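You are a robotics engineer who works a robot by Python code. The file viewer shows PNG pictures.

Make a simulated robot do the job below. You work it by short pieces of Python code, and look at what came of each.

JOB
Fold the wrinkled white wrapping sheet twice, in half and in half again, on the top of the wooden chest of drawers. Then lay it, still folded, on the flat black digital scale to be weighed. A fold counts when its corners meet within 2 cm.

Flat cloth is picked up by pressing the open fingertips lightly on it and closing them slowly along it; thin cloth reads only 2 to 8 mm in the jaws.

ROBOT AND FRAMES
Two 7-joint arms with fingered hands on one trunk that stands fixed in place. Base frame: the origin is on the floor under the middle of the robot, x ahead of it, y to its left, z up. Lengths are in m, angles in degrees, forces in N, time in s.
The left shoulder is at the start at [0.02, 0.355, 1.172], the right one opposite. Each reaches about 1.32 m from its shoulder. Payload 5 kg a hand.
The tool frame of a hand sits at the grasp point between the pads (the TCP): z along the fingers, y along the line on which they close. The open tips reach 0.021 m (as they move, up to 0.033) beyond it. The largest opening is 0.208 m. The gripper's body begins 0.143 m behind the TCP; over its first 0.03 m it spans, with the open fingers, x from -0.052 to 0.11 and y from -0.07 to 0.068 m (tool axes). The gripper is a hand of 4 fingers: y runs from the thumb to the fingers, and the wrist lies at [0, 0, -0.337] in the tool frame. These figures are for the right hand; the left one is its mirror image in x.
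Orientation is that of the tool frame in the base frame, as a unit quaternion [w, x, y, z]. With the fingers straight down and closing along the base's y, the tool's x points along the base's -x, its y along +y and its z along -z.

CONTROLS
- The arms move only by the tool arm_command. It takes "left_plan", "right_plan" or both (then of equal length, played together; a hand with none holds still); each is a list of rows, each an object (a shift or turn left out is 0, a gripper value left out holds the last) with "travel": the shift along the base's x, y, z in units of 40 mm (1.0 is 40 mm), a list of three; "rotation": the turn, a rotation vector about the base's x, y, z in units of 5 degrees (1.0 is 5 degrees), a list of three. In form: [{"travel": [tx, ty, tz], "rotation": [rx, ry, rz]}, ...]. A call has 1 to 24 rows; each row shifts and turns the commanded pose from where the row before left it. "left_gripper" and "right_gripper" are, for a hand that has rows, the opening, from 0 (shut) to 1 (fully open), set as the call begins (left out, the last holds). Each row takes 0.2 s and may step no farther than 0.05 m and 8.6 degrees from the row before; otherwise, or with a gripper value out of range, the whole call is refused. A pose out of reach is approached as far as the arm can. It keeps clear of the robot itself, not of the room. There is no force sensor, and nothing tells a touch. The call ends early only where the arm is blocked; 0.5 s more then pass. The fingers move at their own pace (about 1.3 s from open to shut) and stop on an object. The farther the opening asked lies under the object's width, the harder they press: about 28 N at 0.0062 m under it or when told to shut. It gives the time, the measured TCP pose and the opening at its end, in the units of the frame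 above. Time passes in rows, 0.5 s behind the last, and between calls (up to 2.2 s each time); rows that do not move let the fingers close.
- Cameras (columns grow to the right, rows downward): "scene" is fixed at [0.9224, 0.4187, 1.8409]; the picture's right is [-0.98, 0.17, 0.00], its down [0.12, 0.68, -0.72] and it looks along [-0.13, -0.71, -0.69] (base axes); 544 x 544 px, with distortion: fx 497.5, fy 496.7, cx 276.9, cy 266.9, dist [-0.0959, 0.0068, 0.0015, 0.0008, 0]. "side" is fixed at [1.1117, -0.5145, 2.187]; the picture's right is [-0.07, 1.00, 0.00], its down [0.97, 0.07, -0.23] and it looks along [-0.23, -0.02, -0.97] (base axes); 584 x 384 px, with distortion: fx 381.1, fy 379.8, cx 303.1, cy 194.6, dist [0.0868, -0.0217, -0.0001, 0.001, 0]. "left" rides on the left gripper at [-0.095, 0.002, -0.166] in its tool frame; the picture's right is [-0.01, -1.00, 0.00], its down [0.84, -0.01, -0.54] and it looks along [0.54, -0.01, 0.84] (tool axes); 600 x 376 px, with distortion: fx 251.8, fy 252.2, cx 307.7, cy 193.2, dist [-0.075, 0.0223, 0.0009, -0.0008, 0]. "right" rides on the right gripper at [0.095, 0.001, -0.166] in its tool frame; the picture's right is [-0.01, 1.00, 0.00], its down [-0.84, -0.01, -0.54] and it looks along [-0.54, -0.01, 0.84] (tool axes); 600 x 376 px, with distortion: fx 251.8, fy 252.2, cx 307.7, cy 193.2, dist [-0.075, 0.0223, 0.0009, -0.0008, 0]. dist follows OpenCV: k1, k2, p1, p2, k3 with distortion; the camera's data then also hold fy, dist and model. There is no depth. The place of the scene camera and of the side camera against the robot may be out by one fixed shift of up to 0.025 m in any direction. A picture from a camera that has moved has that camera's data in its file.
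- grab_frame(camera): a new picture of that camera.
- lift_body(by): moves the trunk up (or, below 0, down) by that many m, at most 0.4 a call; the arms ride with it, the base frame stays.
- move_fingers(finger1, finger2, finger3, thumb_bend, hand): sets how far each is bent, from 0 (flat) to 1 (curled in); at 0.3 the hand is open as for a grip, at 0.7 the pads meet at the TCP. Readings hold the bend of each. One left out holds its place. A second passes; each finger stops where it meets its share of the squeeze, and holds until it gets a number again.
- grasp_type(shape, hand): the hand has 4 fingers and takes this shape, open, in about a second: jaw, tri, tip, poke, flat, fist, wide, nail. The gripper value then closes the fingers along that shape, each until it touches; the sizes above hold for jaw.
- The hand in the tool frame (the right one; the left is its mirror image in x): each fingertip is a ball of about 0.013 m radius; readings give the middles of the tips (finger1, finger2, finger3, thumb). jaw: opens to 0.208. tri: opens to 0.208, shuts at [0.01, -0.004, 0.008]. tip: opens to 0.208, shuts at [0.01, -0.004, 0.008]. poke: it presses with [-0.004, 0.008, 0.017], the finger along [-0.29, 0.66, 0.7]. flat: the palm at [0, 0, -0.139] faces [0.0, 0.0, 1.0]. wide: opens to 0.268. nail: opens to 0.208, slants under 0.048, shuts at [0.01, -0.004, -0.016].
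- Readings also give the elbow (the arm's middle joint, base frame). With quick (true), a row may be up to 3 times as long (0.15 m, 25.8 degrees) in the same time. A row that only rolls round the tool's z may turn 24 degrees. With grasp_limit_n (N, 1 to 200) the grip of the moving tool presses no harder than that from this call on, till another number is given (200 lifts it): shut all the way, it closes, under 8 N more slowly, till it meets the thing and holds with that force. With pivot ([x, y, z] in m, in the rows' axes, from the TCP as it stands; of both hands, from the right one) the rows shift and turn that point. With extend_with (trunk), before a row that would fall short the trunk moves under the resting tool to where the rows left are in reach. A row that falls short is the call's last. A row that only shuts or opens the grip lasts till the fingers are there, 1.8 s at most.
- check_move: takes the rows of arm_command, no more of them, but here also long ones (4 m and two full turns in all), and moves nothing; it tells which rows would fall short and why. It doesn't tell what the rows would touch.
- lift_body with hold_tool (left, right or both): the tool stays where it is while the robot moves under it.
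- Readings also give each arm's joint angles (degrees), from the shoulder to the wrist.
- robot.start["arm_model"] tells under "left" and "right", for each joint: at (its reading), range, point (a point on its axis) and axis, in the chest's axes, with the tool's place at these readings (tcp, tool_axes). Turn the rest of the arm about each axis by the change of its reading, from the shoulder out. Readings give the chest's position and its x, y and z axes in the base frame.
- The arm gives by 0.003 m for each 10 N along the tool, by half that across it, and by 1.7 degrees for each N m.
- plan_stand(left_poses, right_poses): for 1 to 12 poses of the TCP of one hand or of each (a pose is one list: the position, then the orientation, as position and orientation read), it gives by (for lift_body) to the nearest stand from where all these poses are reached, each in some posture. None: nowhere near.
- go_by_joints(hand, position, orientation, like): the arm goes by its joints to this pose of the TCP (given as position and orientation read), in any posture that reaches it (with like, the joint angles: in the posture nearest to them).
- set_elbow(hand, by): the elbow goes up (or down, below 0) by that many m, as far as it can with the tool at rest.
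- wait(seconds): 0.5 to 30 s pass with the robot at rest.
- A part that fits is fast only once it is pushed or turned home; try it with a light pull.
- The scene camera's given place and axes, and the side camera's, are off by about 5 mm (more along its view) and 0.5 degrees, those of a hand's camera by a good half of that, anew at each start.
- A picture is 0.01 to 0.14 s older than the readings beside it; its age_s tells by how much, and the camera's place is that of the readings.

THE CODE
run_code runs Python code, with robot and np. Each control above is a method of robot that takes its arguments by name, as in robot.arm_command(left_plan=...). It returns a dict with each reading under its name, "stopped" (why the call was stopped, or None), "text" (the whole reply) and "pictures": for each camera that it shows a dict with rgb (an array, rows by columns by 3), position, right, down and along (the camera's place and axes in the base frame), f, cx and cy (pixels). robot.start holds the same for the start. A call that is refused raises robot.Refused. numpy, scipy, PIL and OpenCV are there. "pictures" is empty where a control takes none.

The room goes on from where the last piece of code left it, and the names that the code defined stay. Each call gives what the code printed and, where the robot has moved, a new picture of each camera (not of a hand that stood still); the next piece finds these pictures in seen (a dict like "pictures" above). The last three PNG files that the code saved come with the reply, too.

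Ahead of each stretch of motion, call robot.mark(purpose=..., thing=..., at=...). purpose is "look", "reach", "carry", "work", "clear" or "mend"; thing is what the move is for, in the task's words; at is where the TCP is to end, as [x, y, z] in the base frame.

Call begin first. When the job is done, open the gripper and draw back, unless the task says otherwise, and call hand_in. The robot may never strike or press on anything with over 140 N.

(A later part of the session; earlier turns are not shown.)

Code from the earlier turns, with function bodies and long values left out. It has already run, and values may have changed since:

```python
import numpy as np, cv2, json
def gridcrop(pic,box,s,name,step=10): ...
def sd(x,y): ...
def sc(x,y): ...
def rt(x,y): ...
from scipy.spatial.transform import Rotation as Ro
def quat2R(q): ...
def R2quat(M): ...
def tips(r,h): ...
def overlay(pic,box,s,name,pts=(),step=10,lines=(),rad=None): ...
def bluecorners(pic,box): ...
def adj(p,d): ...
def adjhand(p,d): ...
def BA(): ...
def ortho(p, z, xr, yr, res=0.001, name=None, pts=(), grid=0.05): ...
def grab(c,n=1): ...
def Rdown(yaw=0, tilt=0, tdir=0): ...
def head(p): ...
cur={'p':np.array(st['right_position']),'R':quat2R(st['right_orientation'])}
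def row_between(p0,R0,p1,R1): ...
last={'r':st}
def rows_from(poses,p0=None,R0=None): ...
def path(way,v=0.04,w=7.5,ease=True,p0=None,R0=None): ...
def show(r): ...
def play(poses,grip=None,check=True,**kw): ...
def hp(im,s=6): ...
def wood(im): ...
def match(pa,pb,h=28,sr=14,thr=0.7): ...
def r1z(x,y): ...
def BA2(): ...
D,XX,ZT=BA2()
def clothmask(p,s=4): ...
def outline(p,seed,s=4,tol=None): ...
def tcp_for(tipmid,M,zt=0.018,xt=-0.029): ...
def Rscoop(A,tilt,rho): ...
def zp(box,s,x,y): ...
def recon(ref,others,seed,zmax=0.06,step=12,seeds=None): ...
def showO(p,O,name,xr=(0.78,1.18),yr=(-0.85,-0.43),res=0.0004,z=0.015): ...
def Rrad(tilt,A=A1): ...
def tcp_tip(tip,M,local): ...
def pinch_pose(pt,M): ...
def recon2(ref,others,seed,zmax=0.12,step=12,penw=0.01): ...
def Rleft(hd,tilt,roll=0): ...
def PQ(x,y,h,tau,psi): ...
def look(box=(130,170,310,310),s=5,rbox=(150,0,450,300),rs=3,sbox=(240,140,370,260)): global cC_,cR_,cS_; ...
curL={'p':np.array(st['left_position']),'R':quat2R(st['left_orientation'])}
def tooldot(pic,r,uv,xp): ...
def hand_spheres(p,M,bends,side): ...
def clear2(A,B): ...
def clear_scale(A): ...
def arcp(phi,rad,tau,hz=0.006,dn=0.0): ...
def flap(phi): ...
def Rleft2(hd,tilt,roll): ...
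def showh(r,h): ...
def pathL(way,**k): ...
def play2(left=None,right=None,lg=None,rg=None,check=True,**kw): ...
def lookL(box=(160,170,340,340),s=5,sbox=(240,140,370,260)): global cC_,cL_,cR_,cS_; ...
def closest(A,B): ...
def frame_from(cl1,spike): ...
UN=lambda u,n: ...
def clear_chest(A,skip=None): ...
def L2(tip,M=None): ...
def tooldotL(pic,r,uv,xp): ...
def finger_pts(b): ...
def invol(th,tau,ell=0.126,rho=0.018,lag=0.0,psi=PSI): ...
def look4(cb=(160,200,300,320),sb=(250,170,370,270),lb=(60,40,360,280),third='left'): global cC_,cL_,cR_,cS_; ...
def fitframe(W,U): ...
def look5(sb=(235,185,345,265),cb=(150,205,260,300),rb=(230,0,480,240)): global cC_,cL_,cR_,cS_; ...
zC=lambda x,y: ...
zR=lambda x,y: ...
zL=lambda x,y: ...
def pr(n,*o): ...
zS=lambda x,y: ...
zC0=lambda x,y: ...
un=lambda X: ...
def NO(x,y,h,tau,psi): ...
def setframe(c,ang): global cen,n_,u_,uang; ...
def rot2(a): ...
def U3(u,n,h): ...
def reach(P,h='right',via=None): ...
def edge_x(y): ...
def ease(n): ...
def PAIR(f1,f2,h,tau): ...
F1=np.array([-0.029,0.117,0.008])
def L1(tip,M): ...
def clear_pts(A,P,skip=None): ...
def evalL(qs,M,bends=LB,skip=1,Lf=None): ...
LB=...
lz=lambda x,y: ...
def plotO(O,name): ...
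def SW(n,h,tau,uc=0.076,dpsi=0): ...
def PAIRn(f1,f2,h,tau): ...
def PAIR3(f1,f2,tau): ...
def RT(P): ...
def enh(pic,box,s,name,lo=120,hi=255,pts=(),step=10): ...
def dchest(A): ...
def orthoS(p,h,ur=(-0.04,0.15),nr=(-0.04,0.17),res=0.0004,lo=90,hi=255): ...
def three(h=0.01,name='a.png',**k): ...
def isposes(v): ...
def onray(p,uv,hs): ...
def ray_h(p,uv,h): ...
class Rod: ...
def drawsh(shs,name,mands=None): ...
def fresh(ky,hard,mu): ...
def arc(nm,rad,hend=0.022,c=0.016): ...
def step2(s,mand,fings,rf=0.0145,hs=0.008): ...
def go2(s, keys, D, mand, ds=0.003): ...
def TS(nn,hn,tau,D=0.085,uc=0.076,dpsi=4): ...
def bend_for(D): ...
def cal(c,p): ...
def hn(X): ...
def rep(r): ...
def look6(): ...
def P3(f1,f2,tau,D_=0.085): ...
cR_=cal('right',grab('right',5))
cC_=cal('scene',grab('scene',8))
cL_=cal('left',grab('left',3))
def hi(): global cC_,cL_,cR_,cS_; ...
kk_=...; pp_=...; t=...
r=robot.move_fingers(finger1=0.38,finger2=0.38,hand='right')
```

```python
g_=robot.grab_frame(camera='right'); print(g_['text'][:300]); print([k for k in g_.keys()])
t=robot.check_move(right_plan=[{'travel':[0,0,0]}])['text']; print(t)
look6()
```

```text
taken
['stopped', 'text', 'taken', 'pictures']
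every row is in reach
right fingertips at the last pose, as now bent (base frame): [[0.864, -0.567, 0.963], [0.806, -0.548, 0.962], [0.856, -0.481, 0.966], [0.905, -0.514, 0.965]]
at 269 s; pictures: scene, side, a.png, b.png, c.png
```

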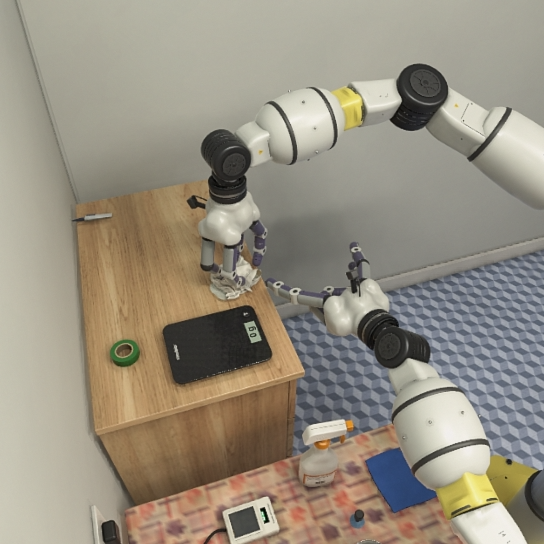

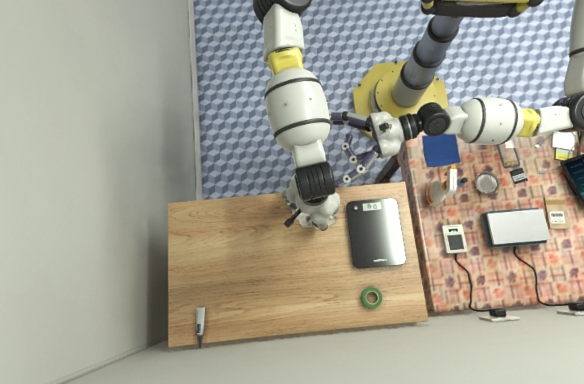

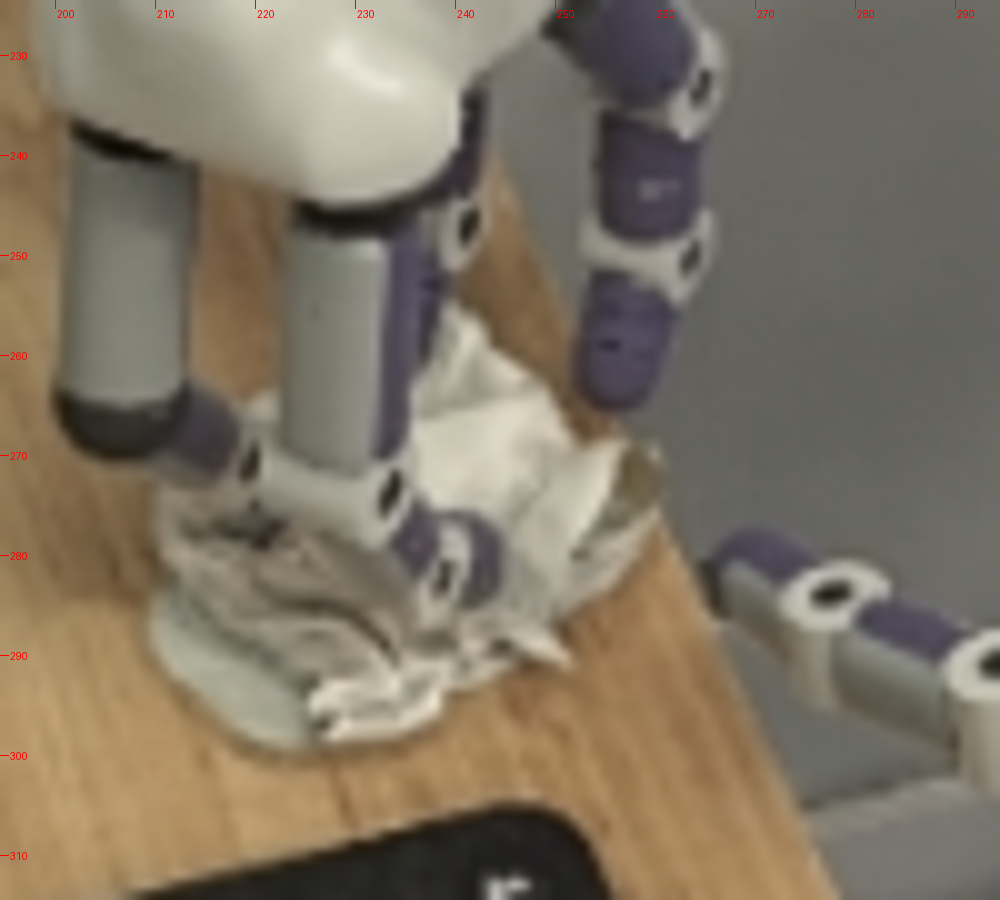

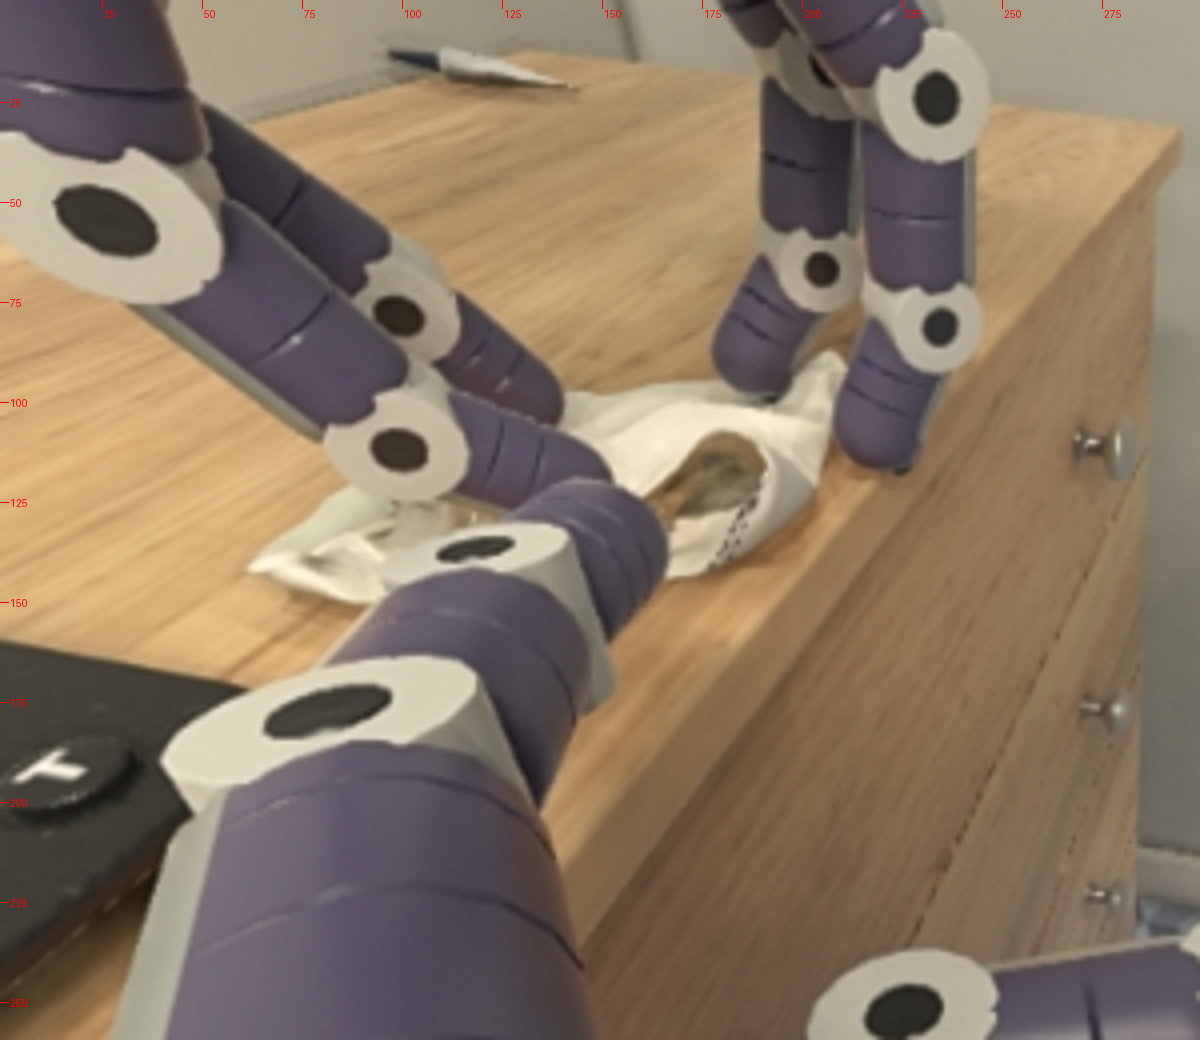

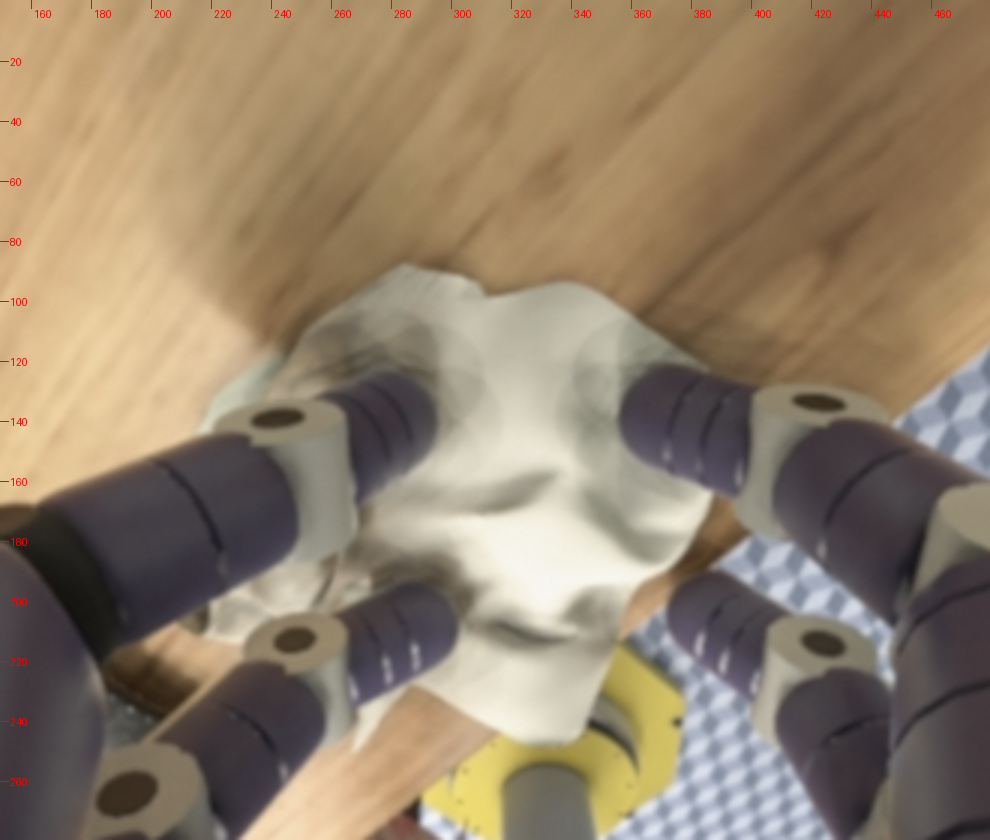

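```python
hi(); three(0.012,'a.png')
X=pr('loop top inner',(cL_,(181,107)),(cC_,(258.5,268.5))); print(hn(X))
X=pr('loop back inner',(cL_,(191,118)),(cC_,(261,271))); print(hn(X))
X=pr('outer kink',(cL_,(207,87)),(cC_,(240,254.5))); print(hn(X))
overlay(cL_,(120,60,250,160),8,'b.png',[U3(0.025,n,h) for n,h in [(0,0),(0,0.015),(0,0.03),(0.015,0.03),(0.03,0.015)]],10); enh(cC_,(203,245,268,305),15,'c.png',100,255,(),5)
print([un((edge_x(y),y)) for y in (-0.48,-0.5,-0.53,-0.56,-0.6)])
```

```text
loop top inner [ 0.808 -0.493  0.989] h 38 [[0.7, -1.6], [-0.0, 0.6]]
(0.023, 0.01, 0.038)
loop back inner [ 0.801 -0.495  0.978] h 26 [[0.5, -1.3], [-0.0, 0.5]]
(0.022, 0.003, 0.026)
outer kink [ 0.845 -0.581  0.966] h 15 [[0.0, -0.1], [-0.0, 0.0]]
(0.118, -0.001, 0.015)
[(0.007, 0.007), (0.026, 0.0), (0.054, -0.01), (0.083, -0.021), (0.121, -0.035)]
at 269 s; pictures: a.png, b.png, c.png
```

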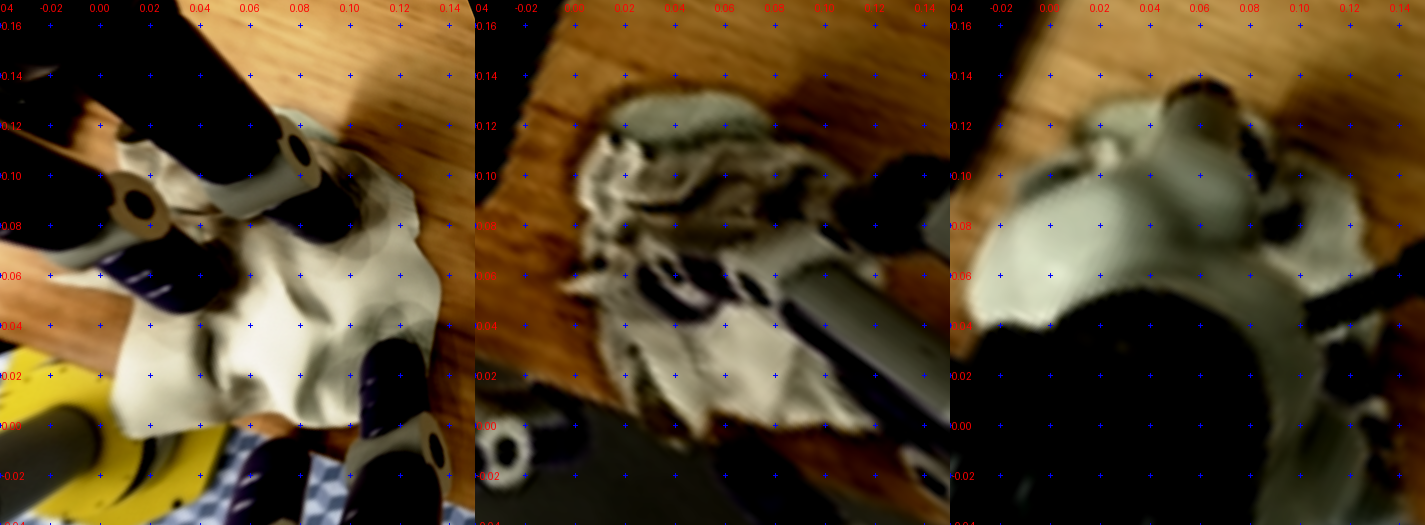

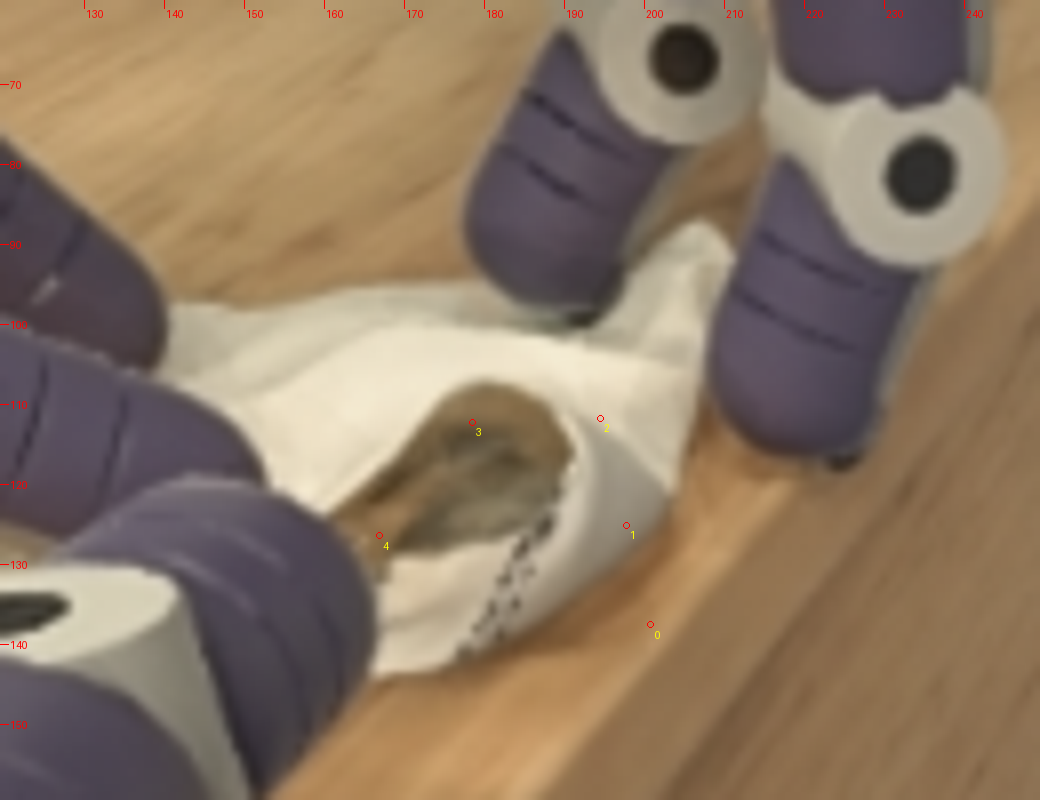

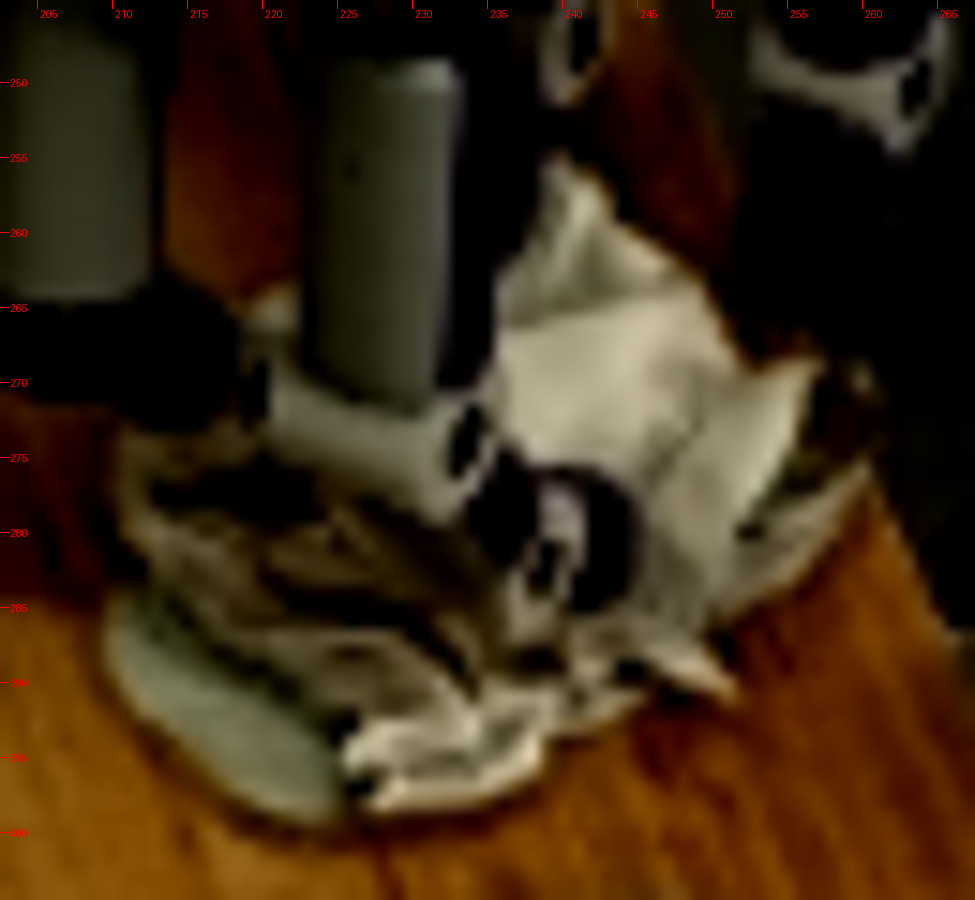

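```python
BR=[.56,.48,.70,.68]; AR=hand_spheres(np.array(last['r']['right_position']),cur['R'],BR,'right')
Mp=Rleft2(-69,80,-4)
kL=[L1(U3(-0.01,0.016,0.06),Mp),L1(U3(0.05,0.017,0.056),Mp),L1(U3(0.078,0.018,0.042),Mp),L1(U3(0.079,0.018,0.025),Mp)]
pa=pathL(kL,v=0.03,w=4); pb=path([L1(U3(0.079,0.018,0.0085),Mp)],v=0.006,w=4,p0=pa[-1][0],R0=pa[-1][1],ease=False)
for P in pa+pb:
    B=hand_spheres(*P,LB,'left'); print(hn(P[0]+P[1]@F1),round(clear2(AR,B),3),round(dchest(B)[B[2]!=0].min(),3))
print([hn(q) for q in B[0][B[2]==0][:11:2]])
print(robot.check_move(left_plan=rows_from(pa+pb,curL['p'],curL['R']))['text'][:300])
```

```text
(-0.029, 0.019, 0.053) 0.059 0.071
(-0.006, 0.016, 0.06) 0.049 0.069
(0.024, 0.016, 0.059) 0.036 0.058
(0.054, 0.017, 0.055) 0.029 0.046
(0.078, 0.018, 0.04) 0.018 0.035
(0.079, 0.018, 0.025) 0.012 0.035
(0.079, 0.018, 0.02) 0.011 0.035
(0.079, 0.018, 0.014) 0.01 0.035
(0.079, 0.018, 0.008) 0.011 0.035
[(0.079, 0.018, 0.008), (0.063, 0.019, 0.011), (0.048, 0.021, 0.014), (0.03, 0.018, 0.018), (0.013, 0.015, 0.021), (-0.004, 0.012, 0.024)]
every row is in reach
left fingertips at the last pose, as now bent (base frame): [[0.843, -0.539, 0.96], [0.667, -0.514, 0.927], [0.619, -0.617, 0.919], [0.618, -0.627, 0.976]]
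at 269 s; pictures: scene, side
```

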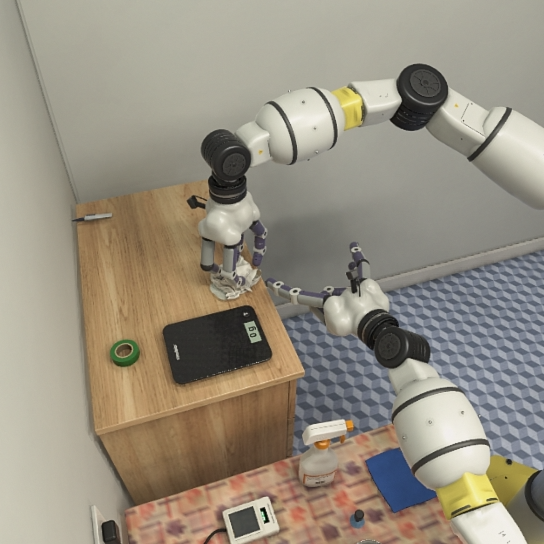

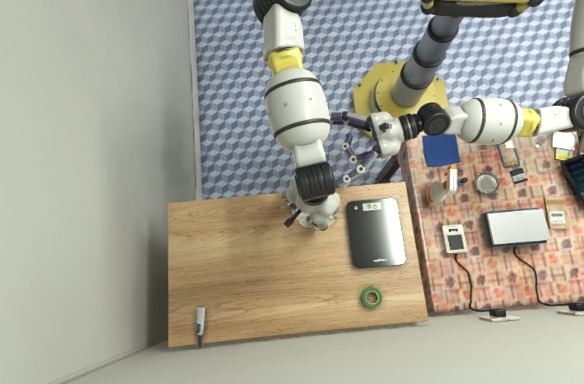

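```python
robot.mark(purpose='work',thing='white wrapping sheet',at=pb[-1][0].tolist())
r=play2(left=pa+pb); print(r['right_bend'],r['right_position']); rep(r); look6()
```

```text
left t 271.1 stopped None p [0.7265, -0.5709, 0.9432] err mm [-0.8 -1.4  2.5] rot err [ 0.6 -1.3 -0.2] gap 0.2275
  joints [69.8, -14.6, -84.2, 64.5, -150.1, 14.3, -49.0] elbow [0.4753, 0.1928, 1.0102] bend [0.3, 1.0, 0.3, 0.3]
  tips [[0.8408, -0.5399, 0.9653], [0.6656, -0.5141, 0.9278], [0.6173, -0.6171, 0.9182], [0.6152, -0.6271, 0.976]]
[0.49, 0.38, 0.7, 0.68] [0.8714, -0.5119, 0.9747]
R [(0.124, 0.006, 0.015), (0.083, -0.042, 0.015), (0.039, 0.057, 0.017), (0.092, 0.084, 0.015)] L (0.08, 0.016, 0.014)
at 271 s; pictures: scene, right, left, side, a.png, b.png, c.png
```

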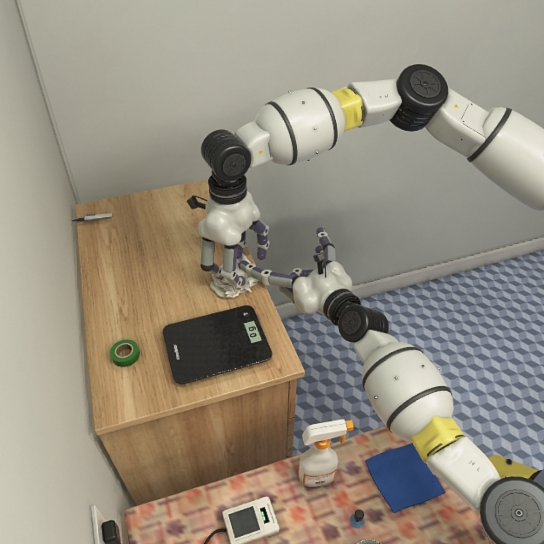

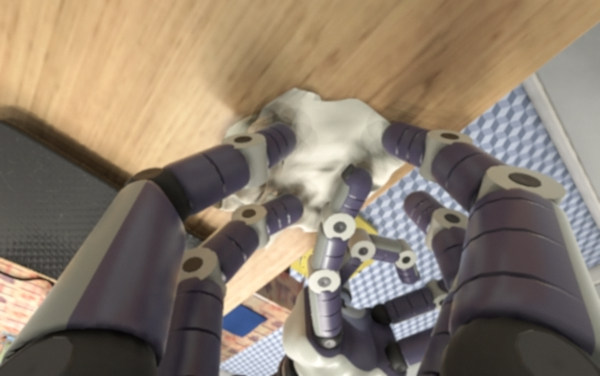

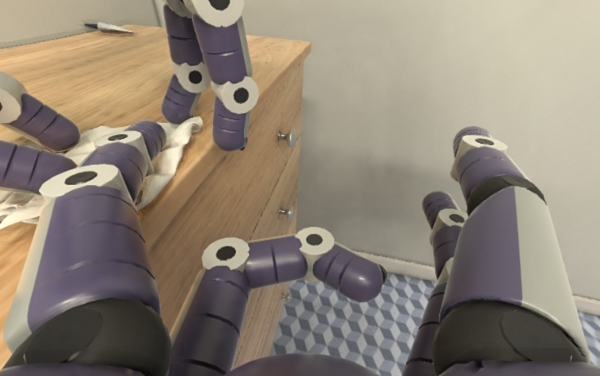

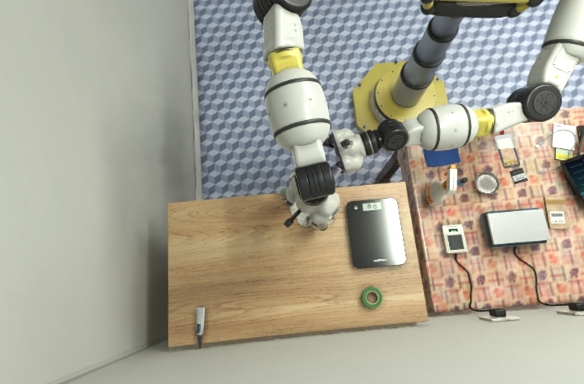

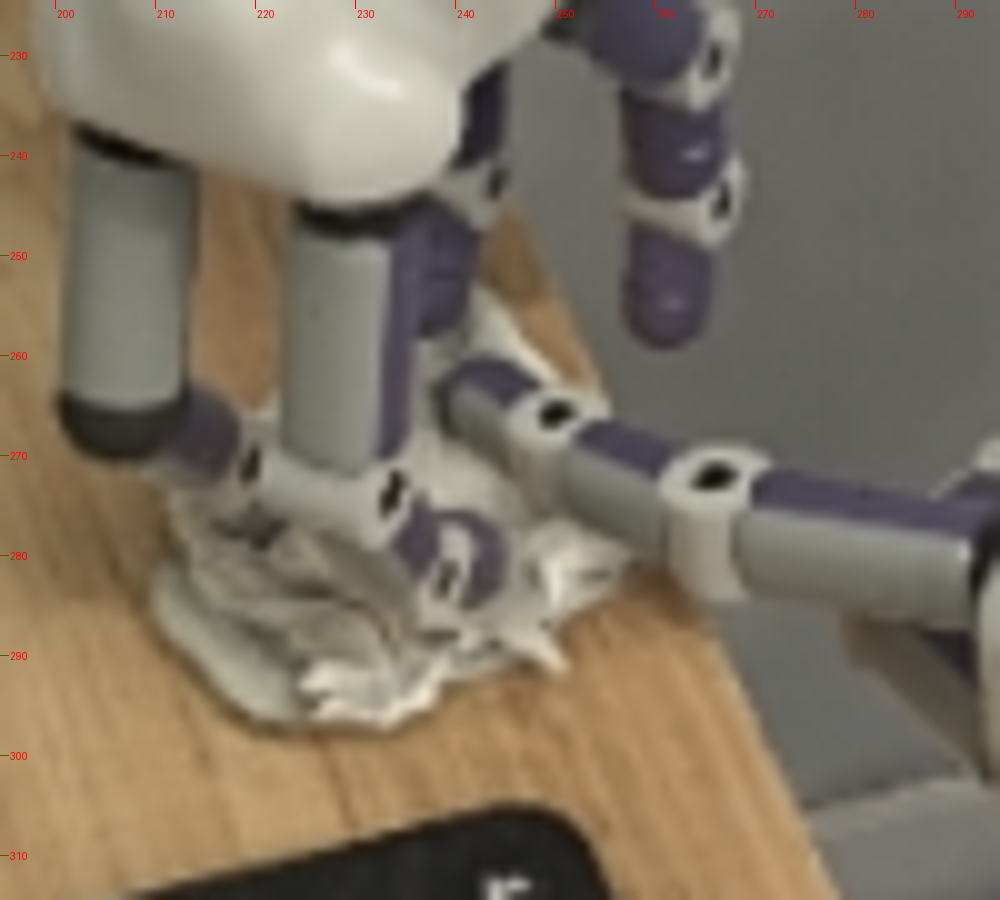

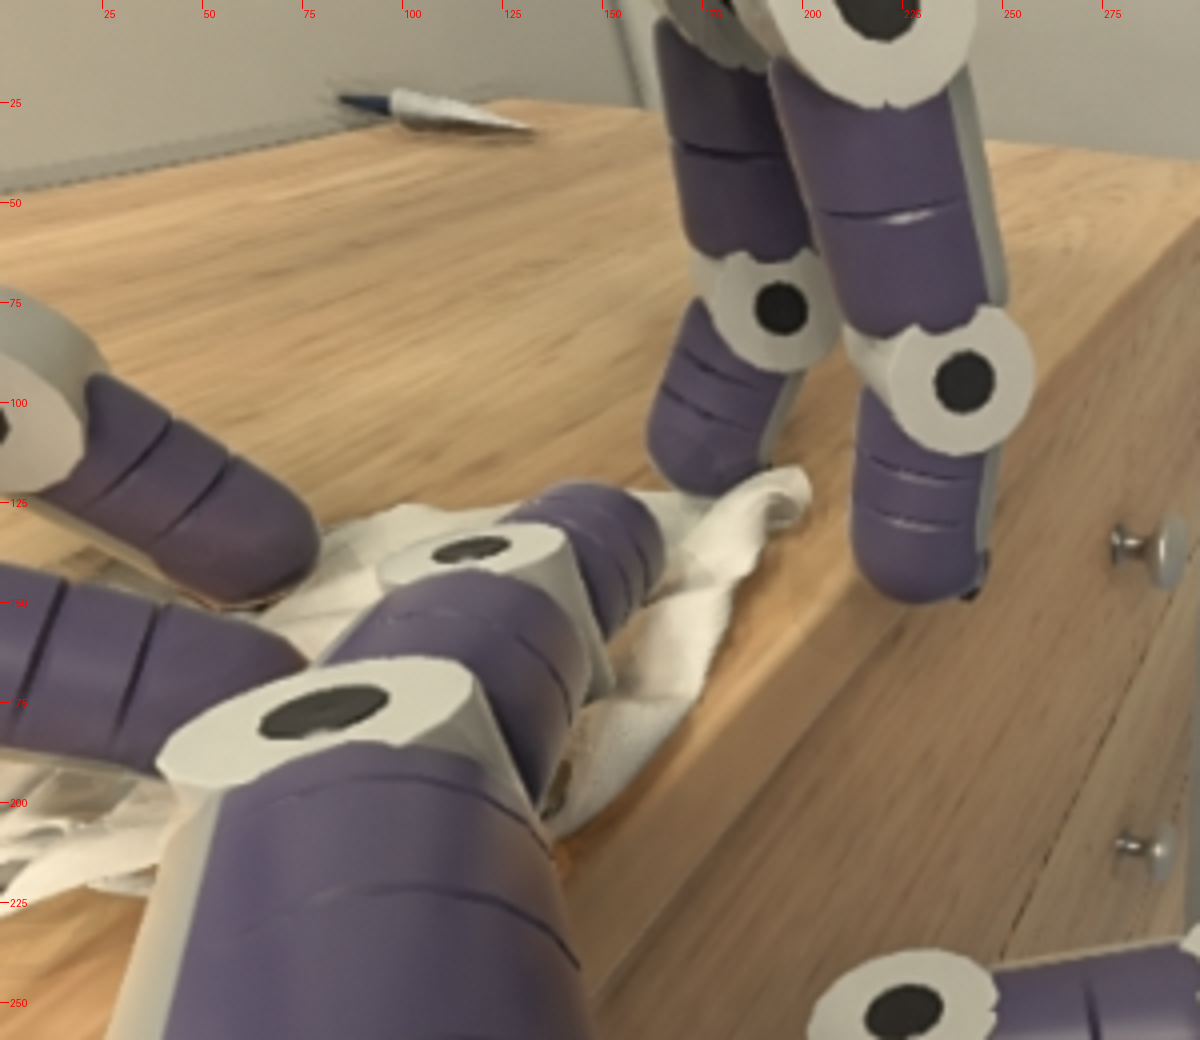

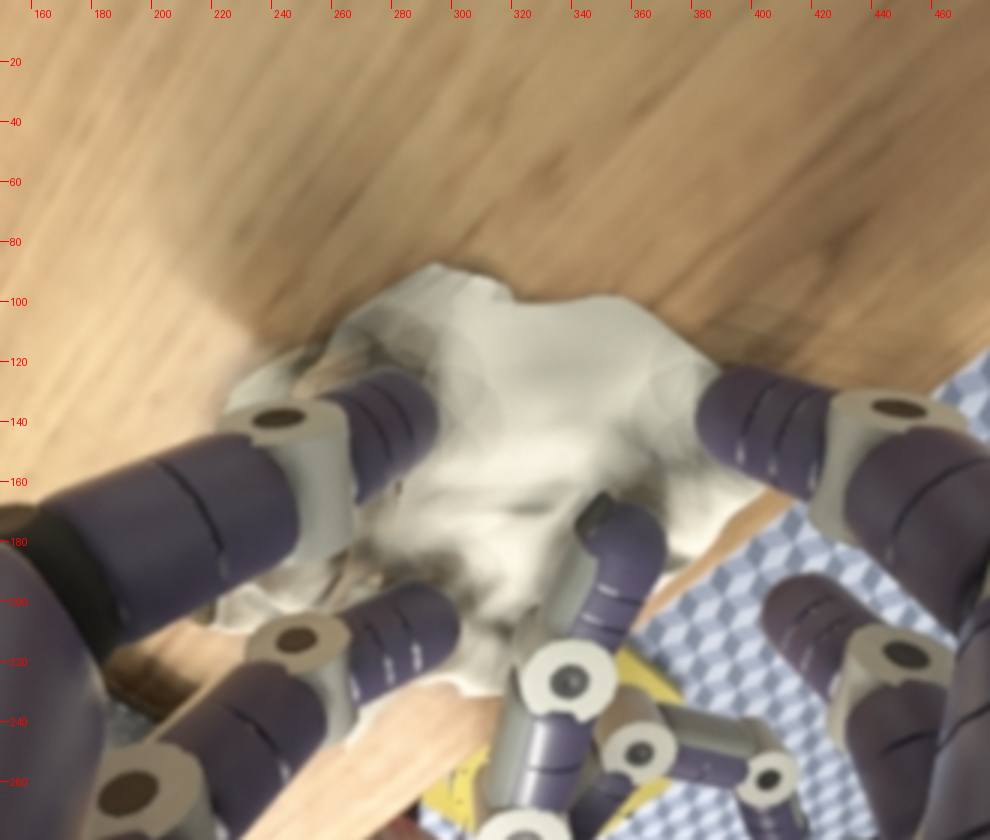

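```python
hi(); three(0.008,'a.png'); enh(cR_,(235,70,345,180),9,'b.png',110,220,(),10)
for uv in [(201,120),(188,135),(176,170),(165,186),(140,208)]:
    print(uv,[hn(ray_h(cL_,uv,h)) for h in (0.003,0.008)])
```

```text
(201, 120) [(0.128, -0.013, 0.003), (0.118, -0.016, 0.008)]
(188, 135) [(0.101, -0.007, 0.003), (0.093, -0.01, 0.008)]
(176, 170) [(0.053, -0.008, 0.003), (0.046, -0.011, 0.008)]
(165, 186) [(0.036, -0.005, 0.003), (0.03, -0.008, 0.008)]
(140, 208) [(0.017, 0.005, 0.003), (0.012, 0.001, 0.008)]
at 271 s; pictures: a.png, b.png
```

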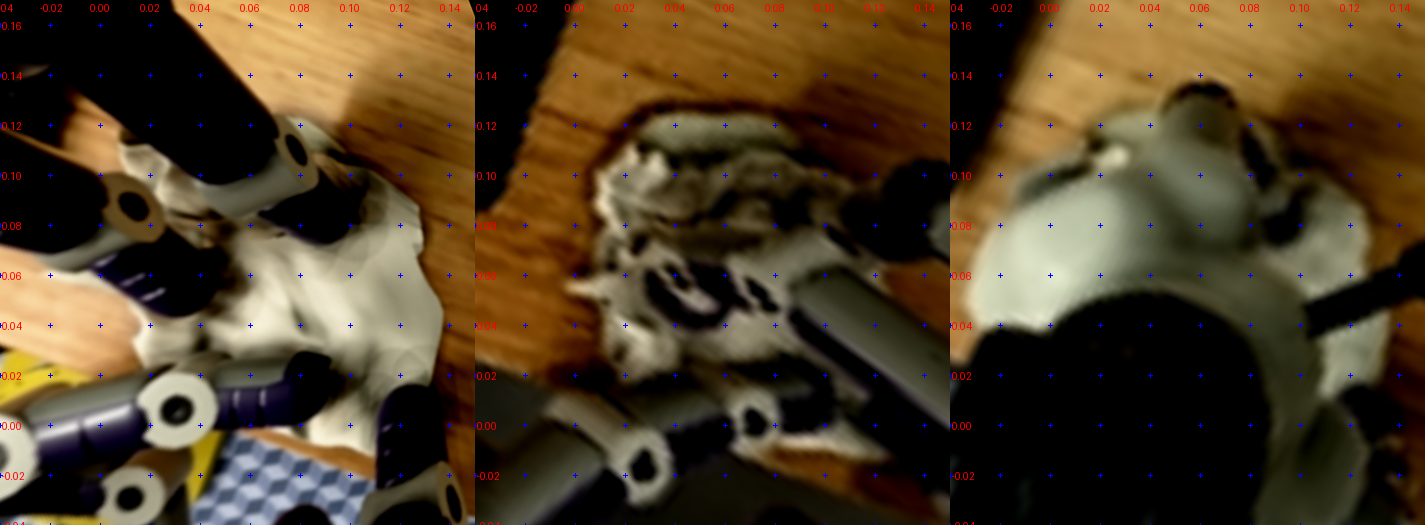

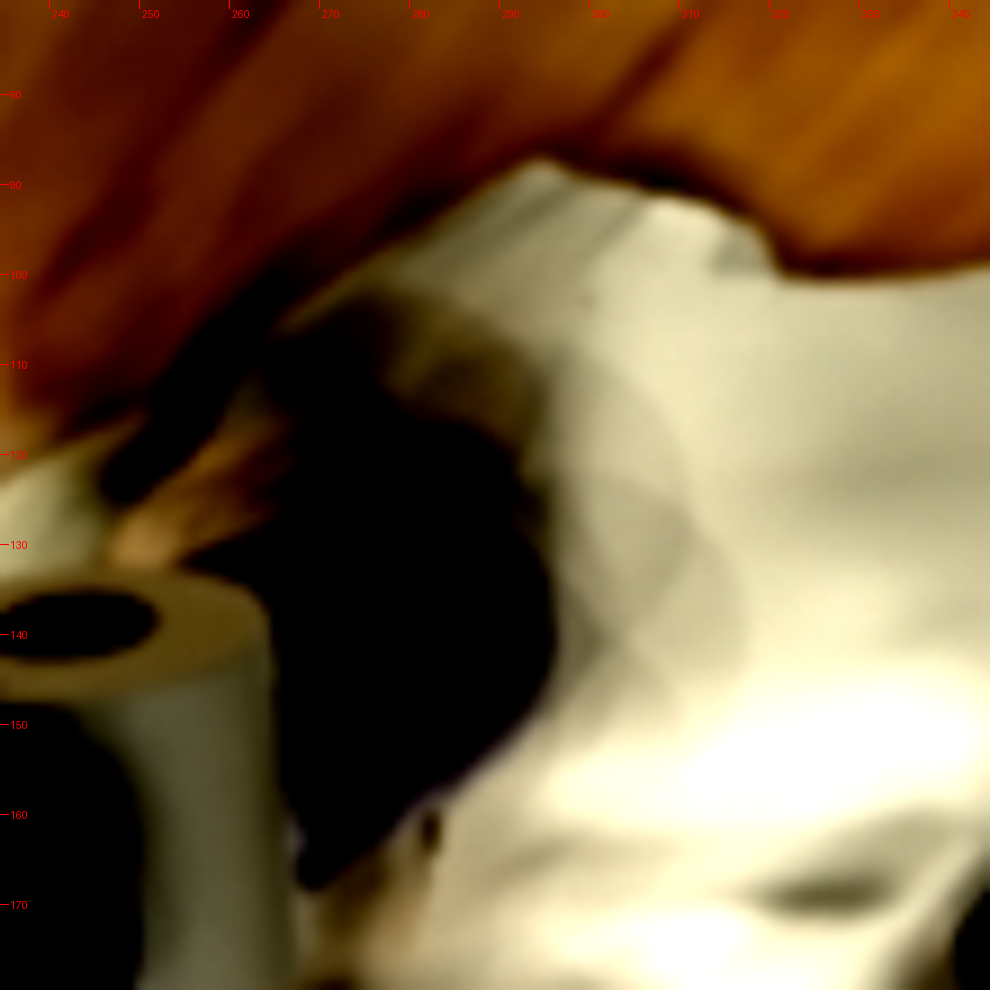

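```python
BR=[.38,.38,.70,.68]; AR=hand_spheres(np.array(last['r']['right_position']),cur['R'],BR,'right')
Mq=Rleft2(-75,76,-4)
def dab(u,n,M,hup=0.026,hd=0.008): return [L1(U3(u,n,hup),M),L1(U3(u,n,0.016),M),L1(U3(u,n,hd),M),L1(U3(u,n,hd),M),L1(U3(u,n,0.022),M)]
Mh=Rleft2(-72,78,-4)
dabs=[(curL['p'],curL['R'])]*3+[L1(U3(0.081,0.015,0.025),Mh)]+dab(0.09,-0.002,Mq)+dab(0.063,-0.001,Mq)+dab(0.038,0.003,Mq)
for P in dabs[3:]:
    B=hand_spheres(*P,LB,'left'); print(hn(P[0]+P[1]@F1),P[0].round(3),round(clear2(AR,B),3),round(dchest(B)[B[2]!=0].min(),3))
print(robot.check_move(left_plan=rows_from(dabs,curL['p'],curL['R']))['text'][:300])
def R2q(M):
    q=Ro.from_matrix(M).as_quat(); return [q[3],q[0],q[1],q[2]]
for y in (-0.50,-0.54,-0.58):
    for tau in (55,62,70):
        for psi in (9.4,20):
            P=(np.array([edge_x(y)-0.015,y,ZT+0.008]),Rrad(tau,psi))
            mid=(np.array([0.80,y,ZT+0.07]),Rrad(30,psi+10))
            t=robot.check_move(right_plan=rows_from([mid,P],cur['p'],cur['R']))['text']
            print(y,tau,psi,t.split('\n')[0][:170])
```

```text
(0.081, 0.015, 0.025) [ 0.724 -0.566  0.958] 0.014 0.034
(0.09, -0.002, 0.026) [ 0.712 -0.576  0.959] 0.018 0.044
(0.09, -0.002, 0.016) [ 0.712 -0.576  0.949] 0.016 0.044
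(0.09, -0.002, 0.008) [ 0.712 -0.576  0.941] 0.017 0.044
(0.09, -0.002, 0.008) [ 0.712 -0.576  0.941] 0.017 0.044
(0.09, -0.002, 0.022) [ 0.712 -0.576  0.955] 0.017 0.044
(0.063, -0.001, 0.026) [ 0.7   -0.552  0.959] 0.022 0.052
(0.063, -0.001, 0.016) [ 0.7   -0.552  0.949] 0.021 0.052
(0.063, -0.001, 0.008) [ 0.7   -0.552  0.941] 0.021 0.052
(0.063, -0.001, 0.008) [ 0.7   -0.552  0.941] 0.021 0.052
(0.063, -0.001, 0.022) [ 0.7   -0.552  0.955] 0.021 0.052
(0.038, 0.003, 0.026) [ 0.691 -0.528  0.959] 0.028 0.057
(0.038, 0.003, 0.016) [ 0.691 -0.528  0.949] 0.027 0.057
(0.038, 0.003, 0.008) [ 0.691 -0.528  0.941] 0.027 0.057
(0.038, 0.003, 0.008) [ 0.691 -0.528  0.941] 0.027 0.057
(0.038, 0.003, 0.022) [ 0.691 -0.528  0.955] 0.027 0.057
every row is in reach
left fingertips at the last pose, as now bent (base frame): [[0.81, -0.51, 0.973], [0.637, -0.465, 0.946], [0.578, -0.562, 0.933], [0.577, -0.576, 0.99]]
-0.5 55 9.4 every row is in reach
-0.5 55 20 every row is in reach
-0.5 62 9.4 every row is in reach
-0.5 62 20 every row is in reach
-0.5 70 9.4 right hand would fall short: row 2 (row 2: joint 1, 5 at its end (1 is at the shoulder); short by 0.004 m and 2.0 degrees; another posture of the arm reaches the last pos
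-0.5 70 20 every row is in reach
-0.54 55 9.4 every row is in reach
-0.54 55 20 every row is in reach
-0.54 62 9.4 every row is in reach
-0.54 62 20 every row is in reach
-0.54 70 9.4 every row is in reach
-0.54 70 20 every row is in reach
-0.58 55 9.4 every row is in reach
-0.58 55 20 every row is in reach
-0.58 62 9.4 every row is in reach
-0.58 62 20 every row is in reach
-0.58 70 9.4 every row is in reach
-0.58 70 20 every row is in reach
at 271 s; pictures: scene, side
```

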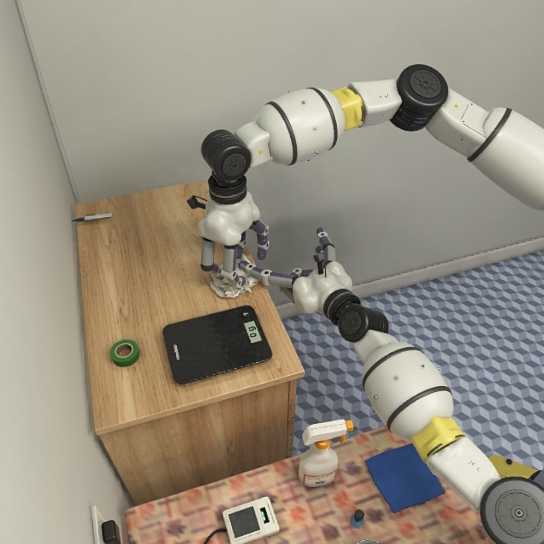

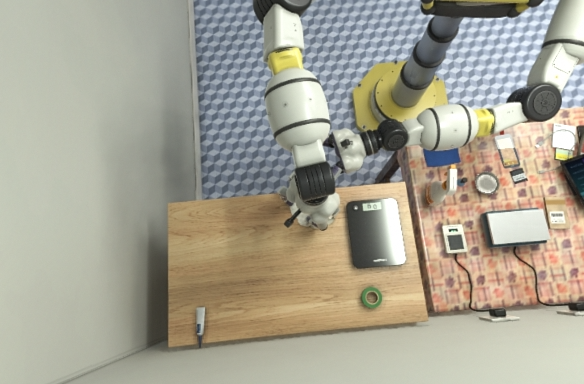

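```python
robot.mark(purpose='work',thing='white wrapping sheet',at=cur['p'].tolist())
r=robot.wait(seconds=1.5); last['r']=r; print(r['time'],r['right_bend'],r['right_position']); rep(r); look6()
```

```text
272.7 [0.47, 0.38, 0.7, 0.68] [0.8716, -0.5122, 0.9746]
R [(0.128, 0.0, 0.017), (0.084, -0.042, 0.015), (0.039, 0.057, 0.017), (0.092, 0.084, 0.015)] L (0.08, 0.016, 0.013)
at 273 s; pictures: scene, right, side, a.png, b.png, c.png
```

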